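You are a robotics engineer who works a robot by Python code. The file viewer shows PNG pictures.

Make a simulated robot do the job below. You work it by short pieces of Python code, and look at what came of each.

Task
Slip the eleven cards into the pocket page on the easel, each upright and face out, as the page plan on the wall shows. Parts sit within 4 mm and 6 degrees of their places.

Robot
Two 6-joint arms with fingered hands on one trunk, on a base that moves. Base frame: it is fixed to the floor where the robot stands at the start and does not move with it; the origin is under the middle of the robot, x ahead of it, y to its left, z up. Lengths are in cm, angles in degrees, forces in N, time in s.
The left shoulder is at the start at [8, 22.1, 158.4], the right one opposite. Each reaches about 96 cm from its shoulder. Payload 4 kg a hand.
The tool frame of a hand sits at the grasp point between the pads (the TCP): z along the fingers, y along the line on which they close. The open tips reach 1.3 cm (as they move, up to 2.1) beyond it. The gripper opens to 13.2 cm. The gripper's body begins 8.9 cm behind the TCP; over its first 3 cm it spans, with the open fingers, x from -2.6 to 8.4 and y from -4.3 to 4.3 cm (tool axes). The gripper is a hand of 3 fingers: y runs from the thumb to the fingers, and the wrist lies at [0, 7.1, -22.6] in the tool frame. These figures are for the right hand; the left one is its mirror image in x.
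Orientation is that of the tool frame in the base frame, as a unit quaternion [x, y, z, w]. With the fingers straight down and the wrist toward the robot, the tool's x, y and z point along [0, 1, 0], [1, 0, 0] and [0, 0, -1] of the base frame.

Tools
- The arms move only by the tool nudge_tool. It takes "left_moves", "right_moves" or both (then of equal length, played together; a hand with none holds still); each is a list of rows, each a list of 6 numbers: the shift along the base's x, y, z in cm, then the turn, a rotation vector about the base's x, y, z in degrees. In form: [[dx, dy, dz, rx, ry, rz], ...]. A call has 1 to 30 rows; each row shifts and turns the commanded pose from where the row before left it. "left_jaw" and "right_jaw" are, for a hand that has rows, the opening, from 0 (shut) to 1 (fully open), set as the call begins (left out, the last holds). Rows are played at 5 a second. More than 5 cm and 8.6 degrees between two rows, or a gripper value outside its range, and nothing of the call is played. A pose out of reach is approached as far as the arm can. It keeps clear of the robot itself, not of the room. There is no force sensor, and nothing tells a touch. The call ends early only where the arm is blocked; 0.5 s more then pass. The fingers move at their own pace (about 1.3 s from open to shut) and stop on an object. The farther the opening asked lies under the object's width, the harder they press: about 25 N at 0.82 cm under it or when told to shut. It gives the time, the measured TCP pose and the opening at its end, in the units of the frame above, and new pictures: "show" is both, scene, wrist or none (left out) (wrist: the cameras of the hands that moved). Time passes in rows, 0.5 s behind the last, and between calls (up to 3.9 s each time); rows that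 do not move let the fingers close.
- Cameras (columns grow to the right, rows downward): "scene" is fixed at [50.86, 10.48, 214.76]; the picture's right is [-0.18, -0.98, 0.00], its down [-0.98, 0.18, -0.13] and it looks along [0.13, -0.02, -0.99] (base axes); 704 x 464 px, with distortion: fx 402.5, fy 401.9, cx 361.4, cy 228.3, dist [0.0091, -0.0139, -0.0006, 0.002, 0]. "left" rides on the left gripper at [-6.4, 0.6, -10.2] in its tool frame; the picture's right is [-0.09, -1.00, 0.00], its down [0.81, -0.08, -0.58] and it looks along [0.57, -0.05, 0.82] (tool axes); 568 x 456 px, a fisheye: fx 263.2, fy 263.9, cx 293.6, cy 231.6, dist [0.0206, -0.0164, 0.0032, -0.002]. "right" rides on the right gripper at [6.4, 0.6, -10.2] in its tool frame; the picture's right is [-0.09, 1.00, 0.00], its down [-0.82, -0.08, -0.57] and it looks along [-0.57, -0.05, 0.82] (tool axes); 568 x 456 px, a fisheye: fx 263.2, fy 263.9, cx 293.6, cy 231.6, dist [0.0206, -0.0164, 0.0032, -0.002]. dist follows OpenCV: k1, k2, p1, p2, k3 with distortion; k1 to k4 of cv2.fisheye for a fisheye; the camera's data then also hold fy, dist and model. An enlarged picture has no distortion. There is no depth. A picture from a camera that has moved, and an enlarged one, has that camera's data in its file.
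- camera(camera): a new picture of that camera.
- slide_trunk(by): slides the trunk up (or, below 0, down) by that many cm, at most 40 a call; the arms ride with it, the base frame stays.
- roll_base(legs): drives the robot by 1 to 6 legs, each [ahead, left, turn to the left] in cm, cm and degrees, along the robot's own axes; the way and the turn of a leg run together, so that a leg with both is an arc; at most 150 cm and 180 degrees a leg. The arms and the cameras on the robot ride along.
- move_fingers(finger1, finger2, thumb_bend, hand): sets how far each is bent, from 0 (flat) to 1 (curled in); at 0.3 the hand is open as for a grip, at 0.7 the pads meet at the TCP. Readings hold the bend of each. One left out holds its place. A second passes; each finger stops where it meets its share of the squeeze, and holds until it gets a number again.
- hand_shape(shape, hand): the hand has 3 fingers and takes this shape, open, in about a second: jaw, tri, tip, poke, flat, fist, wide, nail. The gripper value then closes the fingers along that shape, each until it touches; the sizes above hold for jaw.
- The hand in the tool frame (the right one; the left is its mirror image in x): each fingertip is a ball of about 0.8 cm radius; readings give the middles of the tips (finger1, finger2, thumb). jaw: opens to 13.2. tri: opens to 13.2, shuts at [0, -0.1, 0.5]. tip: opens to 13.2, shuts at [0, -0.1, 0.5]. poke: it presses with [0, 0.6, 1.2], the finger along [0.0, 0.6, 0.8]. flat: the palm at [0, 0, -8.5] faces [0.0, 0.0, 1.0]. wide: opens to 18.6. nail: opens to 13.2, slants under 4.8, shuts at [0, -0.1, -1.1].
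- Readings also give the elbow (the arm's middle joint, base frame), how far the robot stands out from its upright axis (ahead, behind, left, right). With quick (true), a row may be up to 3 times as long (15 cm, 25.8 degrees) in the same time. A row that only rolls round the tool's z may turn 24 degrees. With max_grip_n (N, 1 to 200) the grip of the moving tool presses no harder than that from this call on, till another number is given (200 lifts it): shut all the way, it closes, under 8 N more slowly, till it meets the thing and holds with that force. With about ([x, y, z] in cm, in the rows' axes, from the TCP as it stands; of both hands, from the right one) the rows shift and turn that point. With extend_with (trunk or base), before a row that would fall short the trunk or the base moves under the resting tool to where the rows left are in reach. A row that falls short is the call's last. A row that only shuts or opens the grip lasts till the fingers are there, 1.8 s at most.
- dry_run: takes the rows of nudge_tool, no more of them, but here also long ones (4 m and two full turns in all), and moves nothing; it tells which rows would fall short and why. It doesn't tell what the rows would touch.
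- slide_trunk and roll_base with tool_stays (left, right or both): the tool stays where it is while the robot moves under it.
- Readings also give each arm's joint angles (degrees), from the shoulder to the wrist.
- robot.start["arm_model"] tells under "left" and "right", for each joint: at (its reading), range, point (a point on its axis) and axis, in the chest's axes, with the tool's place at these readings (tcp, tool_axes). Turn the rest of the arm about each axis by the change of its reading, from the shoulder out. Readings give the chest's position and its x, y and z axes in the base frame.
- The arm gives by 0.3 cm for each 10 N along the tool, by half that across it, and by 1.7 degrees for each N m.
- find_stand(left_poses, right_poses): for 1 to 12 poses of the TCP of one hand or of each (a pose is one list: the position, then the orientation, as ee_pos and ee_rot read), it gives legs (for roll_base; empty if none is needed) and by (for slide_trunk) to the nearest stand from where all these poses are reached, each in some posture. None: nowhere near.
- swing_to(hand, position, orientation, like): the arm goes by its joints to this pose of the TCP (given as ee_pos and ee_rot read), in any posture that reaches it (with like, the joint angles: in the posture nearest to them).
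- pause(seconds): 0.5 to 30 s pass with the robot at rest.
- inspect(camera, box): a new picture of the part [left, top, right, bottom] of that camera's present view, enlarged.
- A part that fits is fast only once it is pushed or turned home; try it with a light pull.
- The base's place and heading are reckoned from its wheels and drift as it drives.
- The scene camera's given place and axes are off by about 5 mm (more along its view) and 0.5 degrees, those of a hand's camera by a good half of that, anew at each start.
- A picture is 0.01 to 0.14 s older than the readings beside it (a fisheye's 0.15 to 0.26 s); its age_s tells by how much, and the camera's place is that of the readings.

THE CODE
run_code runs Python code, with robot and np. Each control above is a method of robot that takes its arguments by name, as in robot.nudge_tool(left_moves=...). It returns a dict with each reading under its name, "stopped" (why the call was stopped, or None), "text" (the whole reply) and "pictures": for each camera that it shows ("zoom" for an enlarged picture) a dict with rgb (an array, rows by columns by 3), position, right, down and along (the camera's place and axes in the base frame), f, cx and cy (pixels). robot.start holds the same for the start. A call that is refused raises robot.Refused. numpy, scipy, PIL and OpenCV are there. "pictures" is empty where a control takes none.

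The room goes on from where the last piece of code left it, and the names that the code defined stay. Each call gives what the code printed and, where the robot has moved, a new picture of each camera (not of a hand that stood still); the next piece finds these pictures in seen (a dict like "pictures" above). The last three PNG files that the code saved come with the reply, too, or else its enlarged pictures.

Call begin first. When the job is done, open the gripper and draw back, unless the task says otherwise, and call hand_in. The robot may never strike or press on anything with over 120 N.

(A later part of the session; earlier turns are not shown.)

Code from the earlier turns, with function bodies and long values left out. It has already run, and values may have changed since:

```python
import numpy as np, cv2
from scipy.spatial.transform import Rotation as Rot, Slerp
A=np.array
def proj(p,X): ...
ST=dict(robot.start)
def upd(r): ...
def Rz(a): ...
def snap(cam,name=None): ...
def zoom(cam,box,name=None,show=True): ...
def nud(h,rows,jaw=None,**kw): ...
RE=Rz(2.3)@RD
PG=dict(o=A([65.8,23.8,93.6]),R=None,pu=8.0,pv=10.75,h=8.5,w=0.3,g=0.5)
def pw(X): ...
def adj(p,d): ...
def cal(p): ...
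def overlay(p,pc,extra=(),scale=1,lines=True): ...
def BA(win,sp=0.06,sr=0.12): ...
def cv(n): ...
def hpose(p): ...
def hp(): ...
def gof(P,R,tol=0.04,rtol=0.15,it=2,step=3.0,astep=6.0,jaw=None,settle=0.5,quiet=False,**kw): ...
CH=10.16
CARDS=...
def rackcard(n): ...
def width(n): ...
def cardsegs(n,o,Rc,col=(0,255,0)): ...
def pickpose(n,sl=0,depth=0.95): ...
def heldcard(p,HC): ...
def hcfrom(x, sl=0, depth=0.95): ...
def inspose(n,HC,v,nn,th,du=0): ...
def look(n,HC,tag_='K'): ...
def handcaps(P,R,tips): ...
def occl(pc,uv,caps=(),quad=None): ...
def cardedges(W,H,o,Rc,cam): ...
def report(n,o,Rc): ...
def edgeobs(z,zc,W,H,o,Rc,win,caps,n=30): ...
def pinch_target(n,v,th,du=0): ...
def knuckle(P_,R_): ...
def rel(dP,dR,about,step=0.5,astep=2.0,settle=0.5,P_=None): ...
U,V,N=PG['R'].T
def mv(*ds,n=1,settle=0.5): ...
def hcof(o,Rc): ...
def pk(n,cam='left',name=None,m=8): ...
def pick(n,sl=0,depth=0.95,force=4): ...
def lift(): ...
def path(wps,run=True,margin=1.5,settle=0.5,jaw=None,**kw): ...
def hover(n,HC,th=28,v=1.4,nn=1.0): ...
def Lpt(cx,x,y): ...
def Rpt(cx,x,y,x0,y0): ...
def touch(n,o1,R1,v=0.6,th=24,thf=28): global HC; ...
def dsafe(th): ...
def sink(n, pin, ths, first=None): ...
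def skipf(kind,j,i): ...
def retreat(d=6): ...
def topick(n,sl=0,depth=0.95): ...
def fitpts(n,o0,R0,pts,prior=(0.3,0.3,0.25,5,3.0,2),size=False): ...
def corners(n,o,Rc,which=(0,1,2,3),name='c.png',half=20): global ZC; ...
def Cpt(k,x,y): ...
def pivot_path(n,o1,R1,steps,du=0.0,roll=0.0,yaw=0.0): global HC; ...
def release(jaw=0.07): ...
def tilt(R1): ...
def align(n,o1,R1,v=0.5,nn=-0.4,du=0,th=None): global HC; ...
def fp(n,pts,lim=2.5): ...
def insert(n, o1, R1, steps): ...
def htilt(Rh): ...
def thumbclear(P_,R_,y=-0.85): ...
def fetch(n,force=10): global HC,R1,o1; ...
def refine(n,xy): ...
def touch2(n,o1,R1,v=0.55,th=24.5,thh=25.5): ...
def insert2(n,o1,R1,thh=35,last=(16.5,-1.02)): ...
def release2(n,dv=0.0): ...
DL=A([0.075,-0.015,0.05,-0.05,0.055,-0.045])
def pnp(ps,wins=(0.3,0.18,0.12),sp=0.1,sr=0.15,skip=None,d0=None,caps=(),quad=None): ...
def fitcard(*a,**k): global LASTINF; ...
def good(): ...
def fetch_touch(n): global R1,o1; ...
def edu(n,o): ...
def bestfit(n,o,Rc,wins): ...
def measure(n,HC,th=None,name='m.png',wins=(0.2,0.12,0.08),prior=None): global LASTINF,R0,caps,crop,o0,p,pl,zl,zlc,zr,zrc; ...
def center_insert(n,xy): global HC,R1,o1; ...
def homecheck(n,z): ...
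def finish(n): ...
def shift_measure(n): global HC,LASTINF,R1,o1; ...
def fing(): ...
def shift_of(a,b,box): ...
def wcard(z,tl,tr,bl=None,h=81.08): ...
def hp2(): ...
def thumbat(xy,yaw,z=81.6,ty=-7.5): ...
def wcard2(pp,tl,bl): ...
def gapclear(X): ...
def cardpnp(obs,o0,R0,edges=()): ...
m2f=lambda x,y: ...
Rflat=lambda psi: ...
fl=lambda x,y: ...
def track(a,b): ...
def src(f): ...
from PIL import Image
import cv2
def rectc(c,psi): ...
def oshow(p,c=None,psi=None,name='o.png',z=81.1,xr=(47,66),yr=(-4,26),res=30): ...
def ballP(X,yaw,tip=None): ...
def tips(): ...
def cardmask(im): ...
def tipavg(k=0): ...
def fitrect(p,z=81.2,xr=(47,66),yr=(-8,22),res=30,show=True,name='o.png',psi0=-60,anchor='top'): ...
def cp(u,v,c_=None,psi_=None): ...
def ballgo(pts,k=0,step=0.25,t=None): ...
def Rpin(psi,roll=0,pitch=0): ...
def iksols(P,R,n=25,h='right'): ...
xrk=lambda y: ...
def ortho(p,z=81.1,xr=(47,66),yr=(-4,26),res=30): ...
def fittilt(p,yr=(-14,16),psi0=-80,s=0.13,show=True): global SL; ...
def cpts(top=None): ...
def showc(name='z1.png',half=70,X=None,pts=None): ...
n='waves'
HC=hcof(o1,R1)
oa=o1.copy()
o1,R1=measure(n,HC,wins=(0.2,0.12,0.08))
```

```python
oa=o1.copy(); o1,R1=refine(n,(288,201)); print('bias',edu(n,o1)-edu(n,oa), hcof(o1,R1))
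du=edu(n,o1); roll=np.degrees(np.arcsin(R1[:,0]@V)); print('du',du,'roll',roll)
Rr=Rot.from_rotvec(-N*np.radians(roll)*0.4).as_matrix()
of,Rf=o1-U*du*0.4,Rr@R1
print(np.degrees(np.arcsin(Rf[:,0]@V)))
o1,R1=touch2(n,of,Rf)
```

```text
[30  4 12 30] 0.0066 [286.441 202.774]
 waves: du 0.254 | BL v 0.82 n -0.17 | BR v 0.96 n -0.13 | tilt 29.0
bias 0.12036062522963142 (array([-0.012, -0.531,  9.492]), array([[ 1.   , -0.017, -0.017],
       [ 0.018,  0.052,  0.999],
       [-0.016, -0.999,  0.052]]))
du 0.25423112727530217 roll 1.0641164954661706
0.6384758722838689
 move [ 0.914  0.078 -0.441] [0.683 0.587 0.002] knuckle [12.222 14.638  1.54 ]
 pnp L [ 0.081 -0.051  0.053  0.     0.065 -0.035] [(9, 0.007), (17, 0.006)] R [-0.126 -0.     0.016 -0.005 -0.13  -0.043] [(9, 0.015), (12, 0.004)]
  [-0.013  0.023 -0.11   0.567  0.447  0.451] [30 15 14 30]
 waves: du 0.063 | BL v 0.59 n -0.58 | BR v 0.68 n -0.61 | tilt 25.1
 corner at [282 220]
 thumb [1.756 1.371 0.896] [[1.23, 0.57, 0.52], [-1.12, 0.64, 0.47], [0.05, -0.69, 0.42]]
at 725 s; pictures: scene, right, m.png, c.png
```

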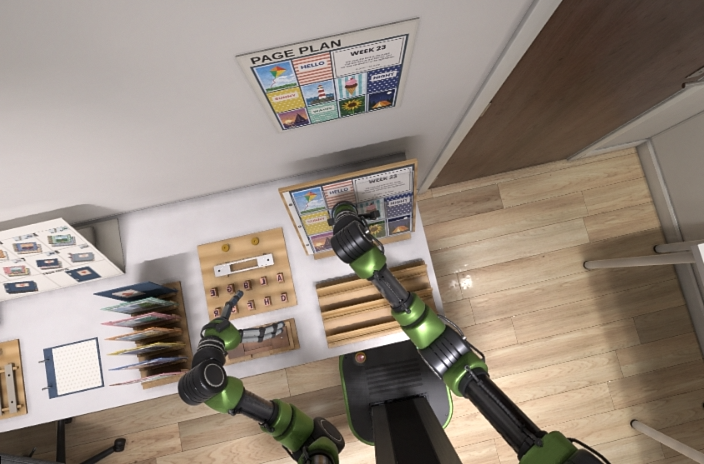

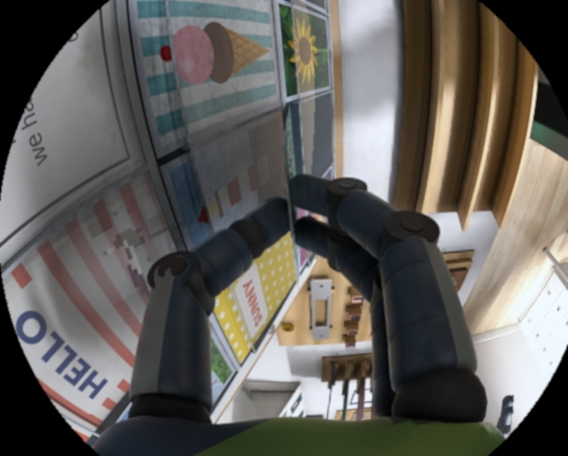

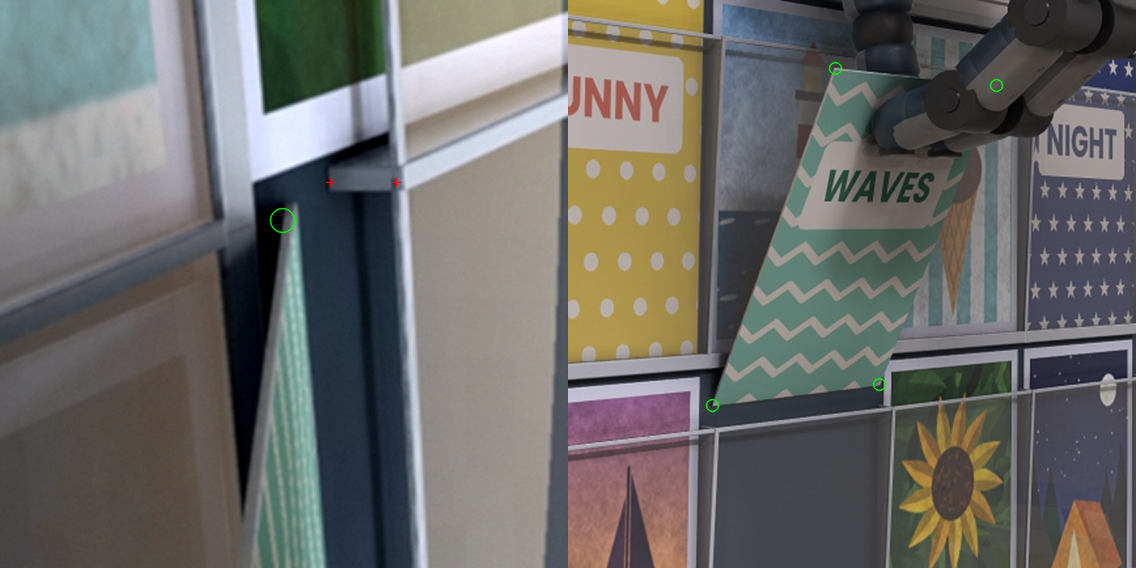

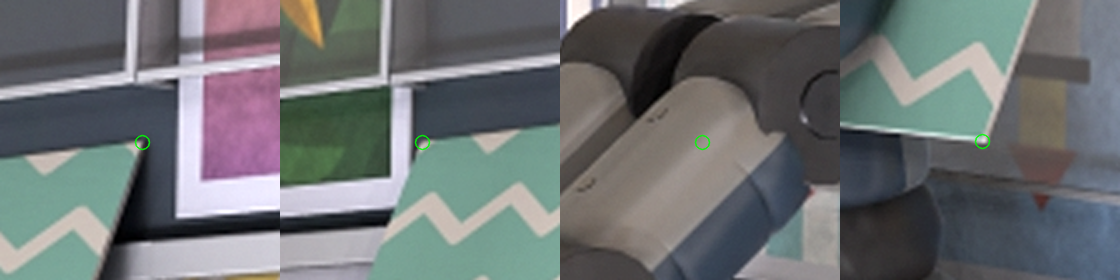

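```python
oa=o1.copy(); o1,R1=refine(n,(294,203)); print('bias',edu(n,o1)-edu(n,oa))
shift_measure(n)
```

```text
[30  3 13 30] 0.0064 [293.939 204.039]
 waves: du 0.168 | BL v 0.60 n -0.64 | BR v 0.69 n -0.50 | tilt 25.3
bias 0.10439529258713165
 pnp L [ 0.079 -0.052  0.051  0.003  0.062 -0.036] [(9, 0.007), (17, 0.005)] R [ 0.015 -0.035  0.047  0.005 -0.142 -0.061] [(8, 0.026), (14, 0.027)]
  [ 0.03  -0.117 -0.067 -0.547  1.199 -0.218] [30 17 11 30]
 waves: du -0.003 | BL v 0.47 n -0.59 | BR v 0.60 n -0.61 | tilt 24.8
 corner at [280 220]
[-30.9, 33.9, 0.0, 76.3, -17.9, -73.4, -153.1]
at 727 s; pictures: scene, m.png, c.png
```

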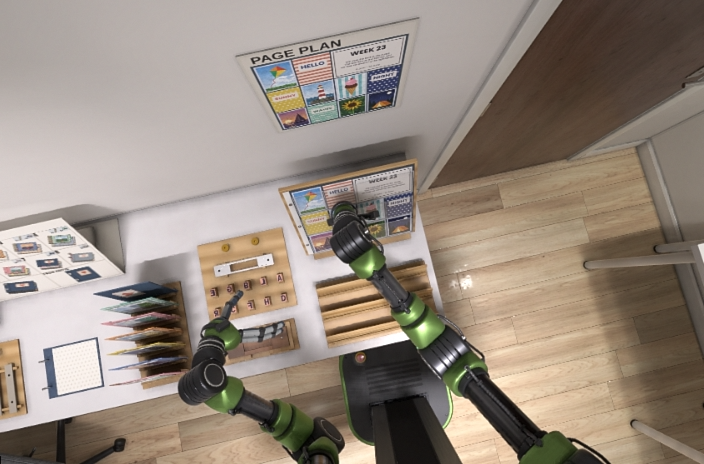

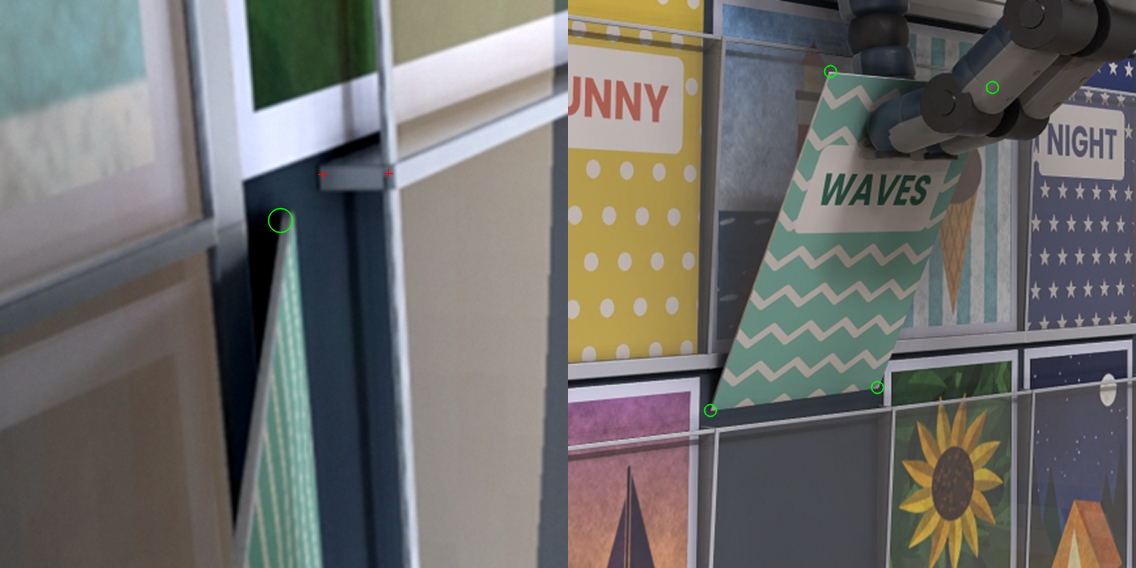

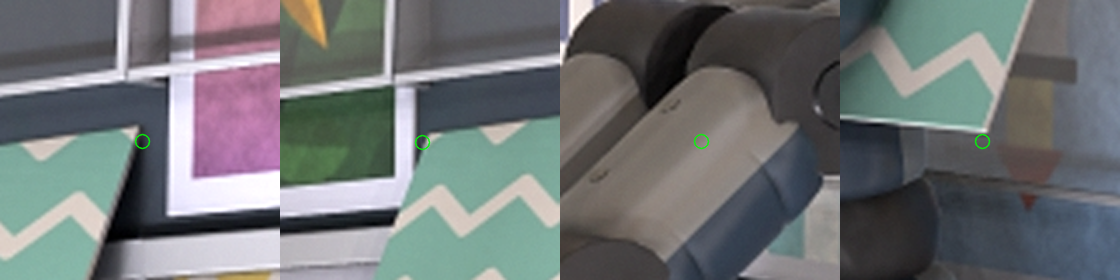

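```python
center_insert(n,(291,212)); corners(n,o1,R1)
```

```text
[30  6 11 30] 0.0043 [290.181 213.001]
 waves: du 0.048 | BL v 0.47 n -0.61 | BR v 0.61 n -0.53 | tilt 24.9
 waves: du 0.048 | BL v 0.47 n -0.61 | BR v 0.61 n -0.53 | tilt 24.9
 end q [ -32.   29.    0.   79.  -24.  -64. -149.] knuckle [12.018 13.878  1.351] rows 12
 pnp L [ 0.067 -0.038  0.041 -0.008  0.042 -0.048] [(9, 0.004)] R [-0.04  -0.004  0.011  0.001 -0.043 -0.014] [(9, 0.02)]
  [ 0.142  0.271 -0.171  0.36   0.993 -0.061] [29 15 15 28]
 waves: du -0.038 | BL v -1.08 n -0.54 | BR v -0.96 n -0.57 | tilt 16.9
 corner at [380 222]
 thumb [0.682 0.541 0.748] open [0.306 0.286 0.578] [[1.23, 0.57, 0.52], [-1.12, 0.64, 0.47], [-0.04, -0.81, 0.4]] hand tilt 35.27394286513363
at 730 s; pictures: scene, right, m.png, c.png
```

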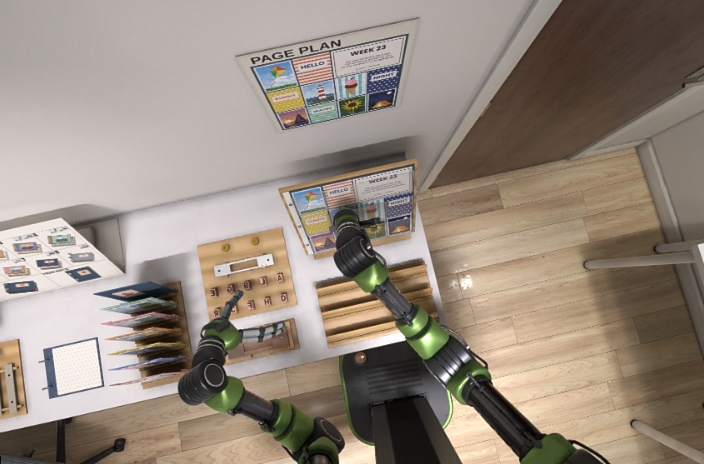

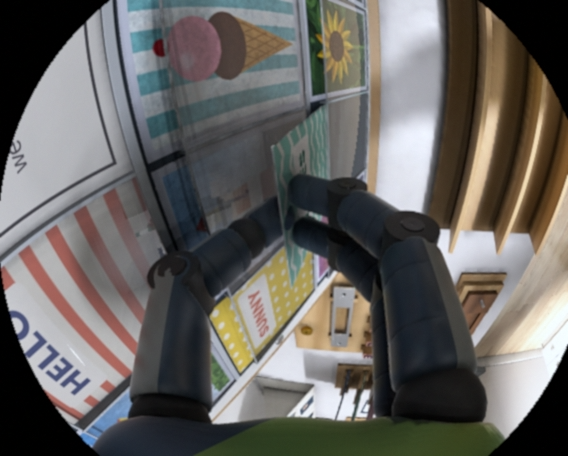

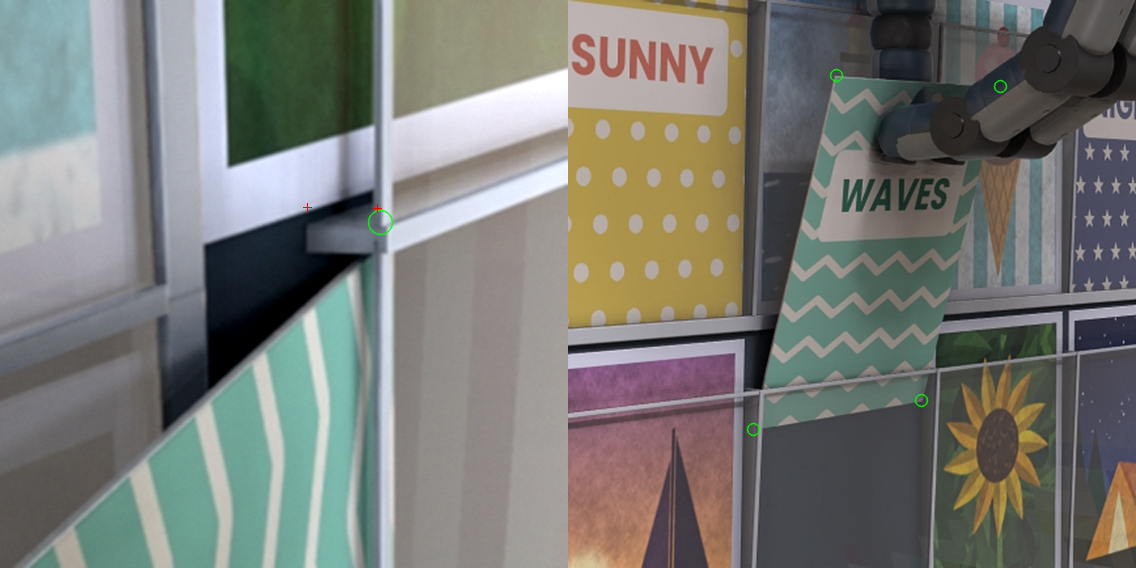

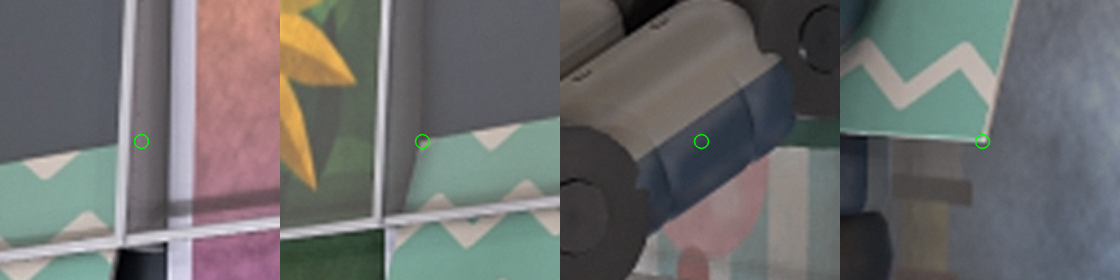

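```python
finish(n)
```

```text
[[1.24, 0.76, 0.59], [-1.22, 0.76, 0.51], [-0.03, -0.91, 0.5]]
[[1.19, 1.09, 0.55], [-1.2, 1.02, 0.56], [-0.08, -1.27, 0.59]] 0.4
 home check waves top edge v 1.52 support 30
at 738 s; pictures: scene, right, done.png
```

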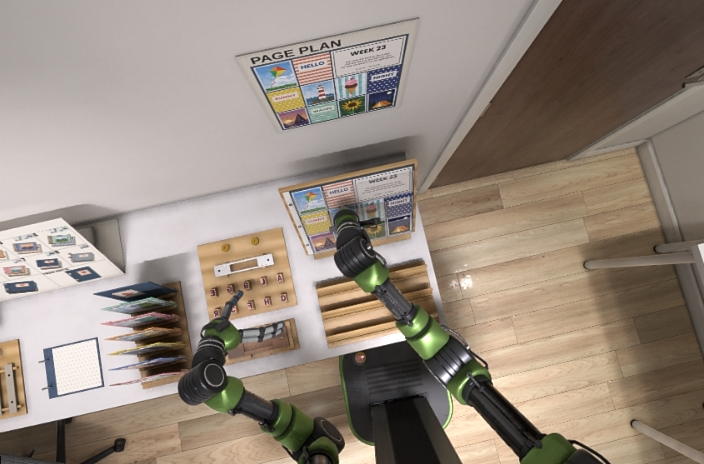

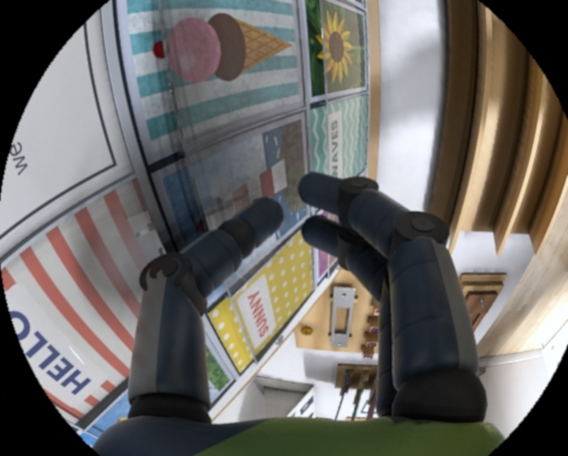

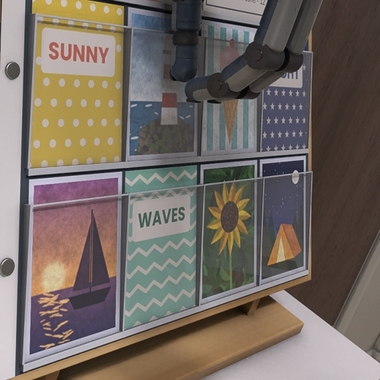

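```python
retreat()
P0,R0_=hp2(); print(P0)
wps=[(A([52,5,108]),RE,2.0),(A([42,-14,110]),RE,3.0)]
print(path(wps,run=False)); path(wps)
nud('right',[[0]*6]*7,jaw=1.0); upd(robot.pause(seconds=1.0))
ps=snap('scene'); pl=snap('left')
z1=zoom('scene',[270,145,430,265],'z1'); z2=zoom('scene',[230,10,430,140],'z2')
# rectified front view of the page from the left camera
def pageview(p,res=26,ur=(-3,35),vr=(-11,25)):
    us=ur[0]+(np.arange(int((ur[1]-ur[0])*res))+0.5)/res; vs=vr[1]-(np.arange(int((vr[1]-vr[0])*res))+0.5)/res
    Ug,Vg=np.meshgrid(us,vs); o=A(pw(0,0,-0.5)).reshape(3) if True else None
    P=o+Ug.ravel()[:,None]*U+Vg.ravel()[:,None]*V
    uv=np.array(proj(p,P)).reshape(Ug.shape+(2,)).astype(np.float32)
    return cv2.remap(p['rgb'],uv[...,0],uv[...,1],cv2.INTER_CUBIC)
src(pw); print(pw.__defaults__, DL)
```

```text
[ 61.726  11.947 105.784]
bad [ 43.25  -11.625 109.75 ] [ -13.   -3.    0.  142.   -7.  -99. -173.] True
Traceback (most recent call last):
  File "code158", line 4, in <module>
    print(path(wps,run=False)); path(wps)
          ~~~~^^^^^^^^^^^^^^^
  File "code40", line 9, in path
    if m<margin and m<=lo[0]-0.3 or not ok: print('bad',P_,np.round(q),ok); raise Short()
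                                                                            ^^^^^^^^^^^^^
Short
at 740 s; pictures: scene, right
```

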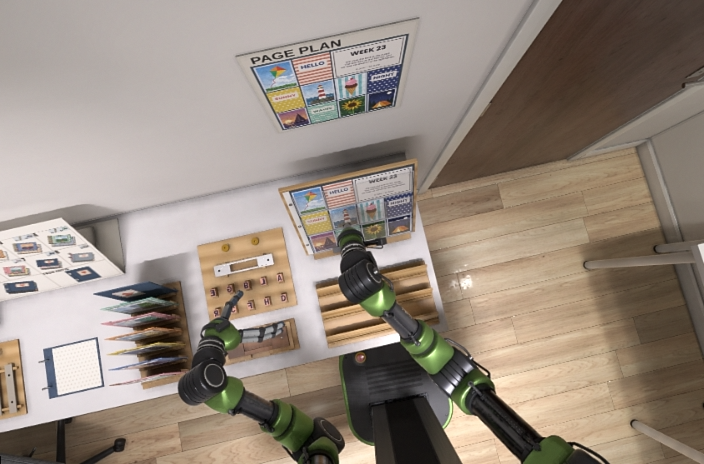

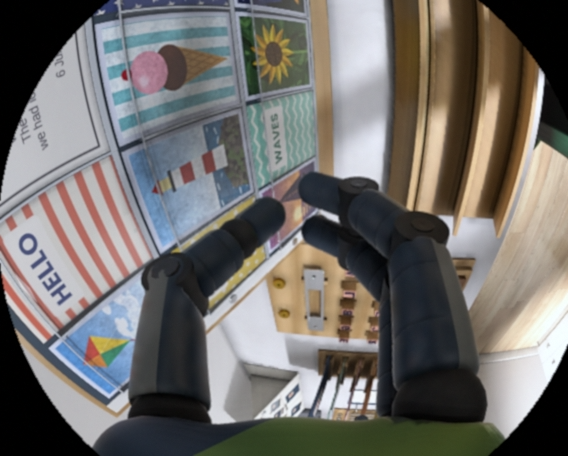

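```python
wps=[(A([52,5,107]),Rz(-10)@RE,2.0),(A([45,-14,107]),Rz(-25)@RE,3.0)]
print(path(wps,run=False)); path(wps)
nud('right',[[0]*6]*7,jaw=1.0,max_grip_n=200); upd(robot.pause(seconds=1.0))
print(hp2()[0],ST['right_gripper_width'],ST['left_gripper_width'])
ps=snap('scene'); pl=snap('left')
z1=zoom('scene',[270,150,430,265],'z1'); z2=zoom('scene',[230,10,430,140],'z2')
zl_=zoom('left',[190,100,380,350],'t',show=False)
Image.fromarray(np.ascontiguousarray(zl_['rgb'][::-1,::-1])).resize((int(zl_['rgb'].shape[1]*1.6),int(zl_['rgb'].shape[0]*1.6)),Image.LANCZOS).save('z3.png')
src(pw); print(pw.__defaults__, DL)
```

```text
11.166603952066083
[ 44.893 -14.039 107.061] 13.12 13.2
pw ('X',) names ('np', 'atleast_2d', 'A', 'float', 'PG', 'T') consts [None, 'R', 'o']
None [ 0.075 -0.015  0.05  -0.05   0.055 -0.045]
at 748 s; pictures: scene, right, z1.png, z2.png, z3.png
```

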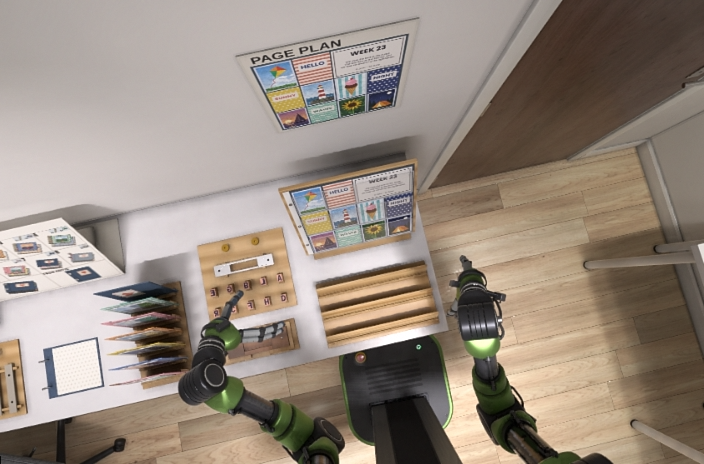

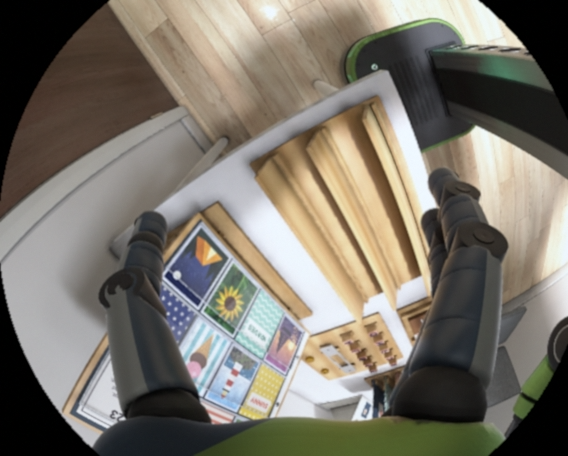

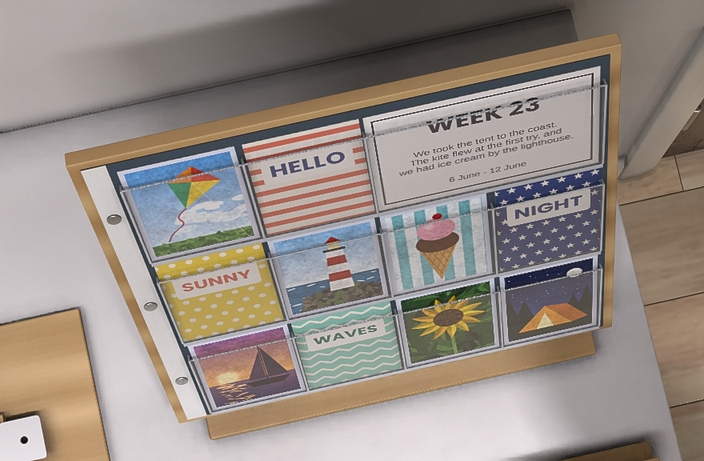

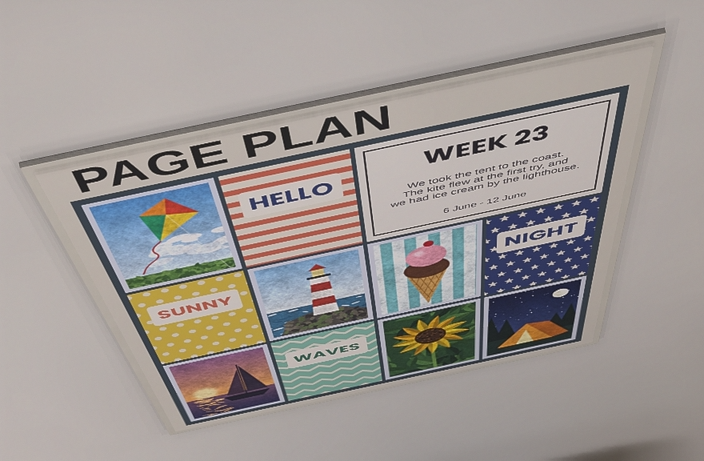

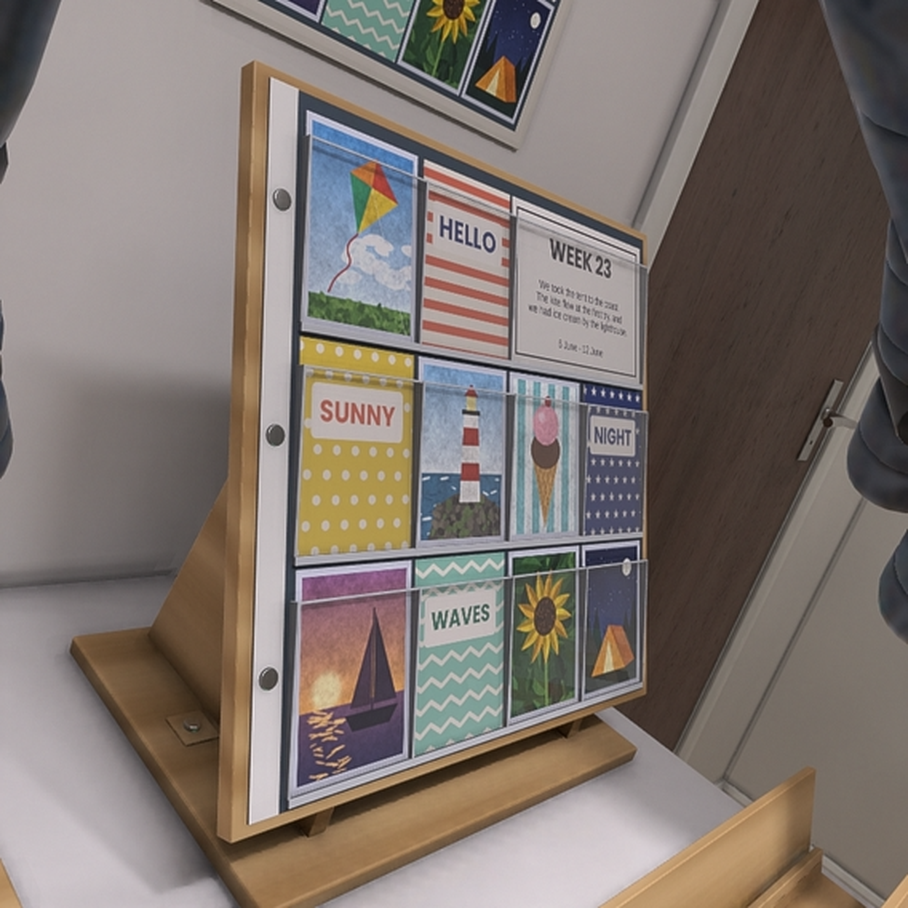

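```python
zc=adj(cal(zl_),DL); res=28; ur=(-2,34); vr=(-10.5,24.5)
us=ur[0]+(np.arange(int((ur[1]-ur[0])*res))+0.5)/res; vs=vr[1]-(np.arange(int((vr[1]-vr[0])*res))+0.5)/res
Ug,Vg=np.meshgrid(us,vs); Pw=pw(np.c_[Ug.ravel(),Vg.ravel(),np.full(Ug.size,-0.5)])
uv=np.array(proj(zc,Pw)).reshape(Ug.shape+(2,)).astype(np.float32)
im=np.ascontiguousarray(cv2.remap(zl_['rgb'],uv[...,0],uv[...,1],cv2.INTER_CUBIC))
tp=lambda u,v:(int(round((u-ur[0])*res-0.5)),int(round((vr[1]-v)*res-0.5)))
for k,(f,l,j,i) in CARDS.items():
    w=width(k); uc=(i+0.5)*PG['pu']; vt=j*PG['pv']+1.43
    for a in (-1,1):
        for vv in (vt,vt-CH): cv2.drawMarker(im,tp(uc+a*w/2,vv),(255,0,0),cv2.MARKER_CROSS,10,1)
Image.fromarray(im).save('page.png')
```

```text
at 748 s; pictures: page.png
```

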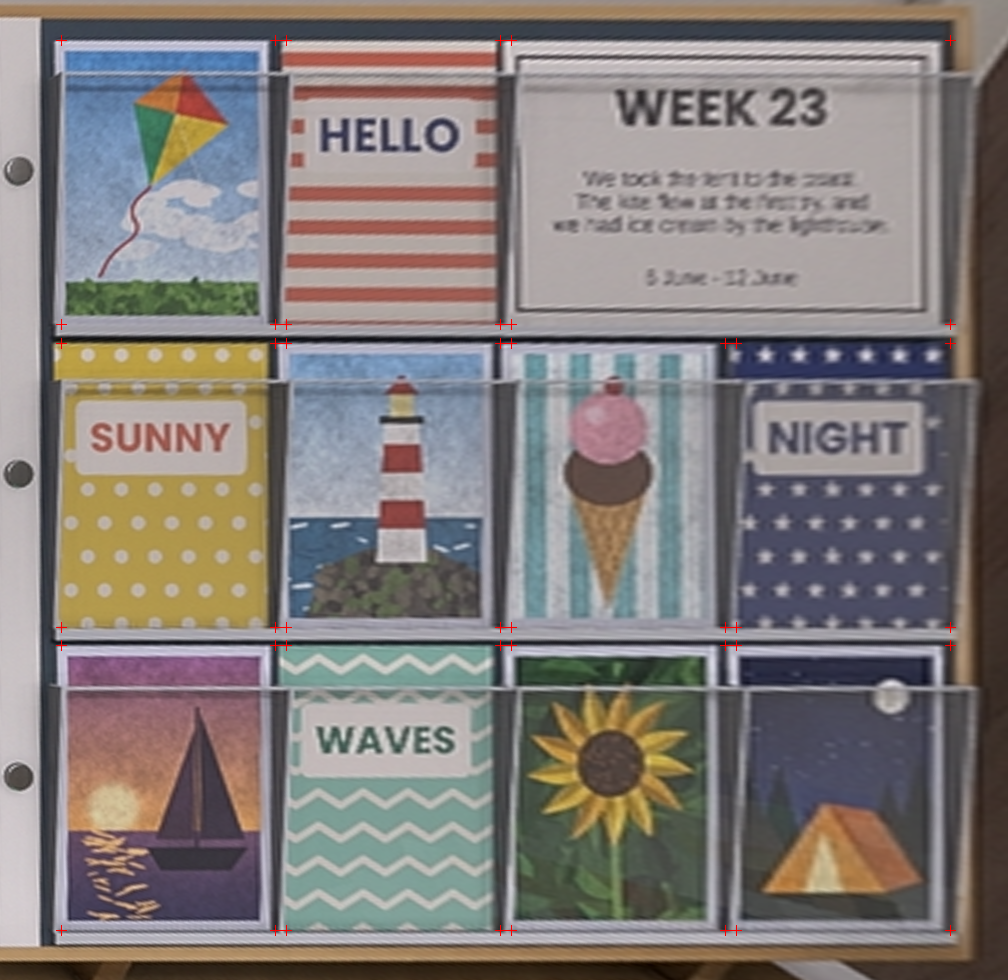

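Request:
hand_in()

```text
Handed in.
```

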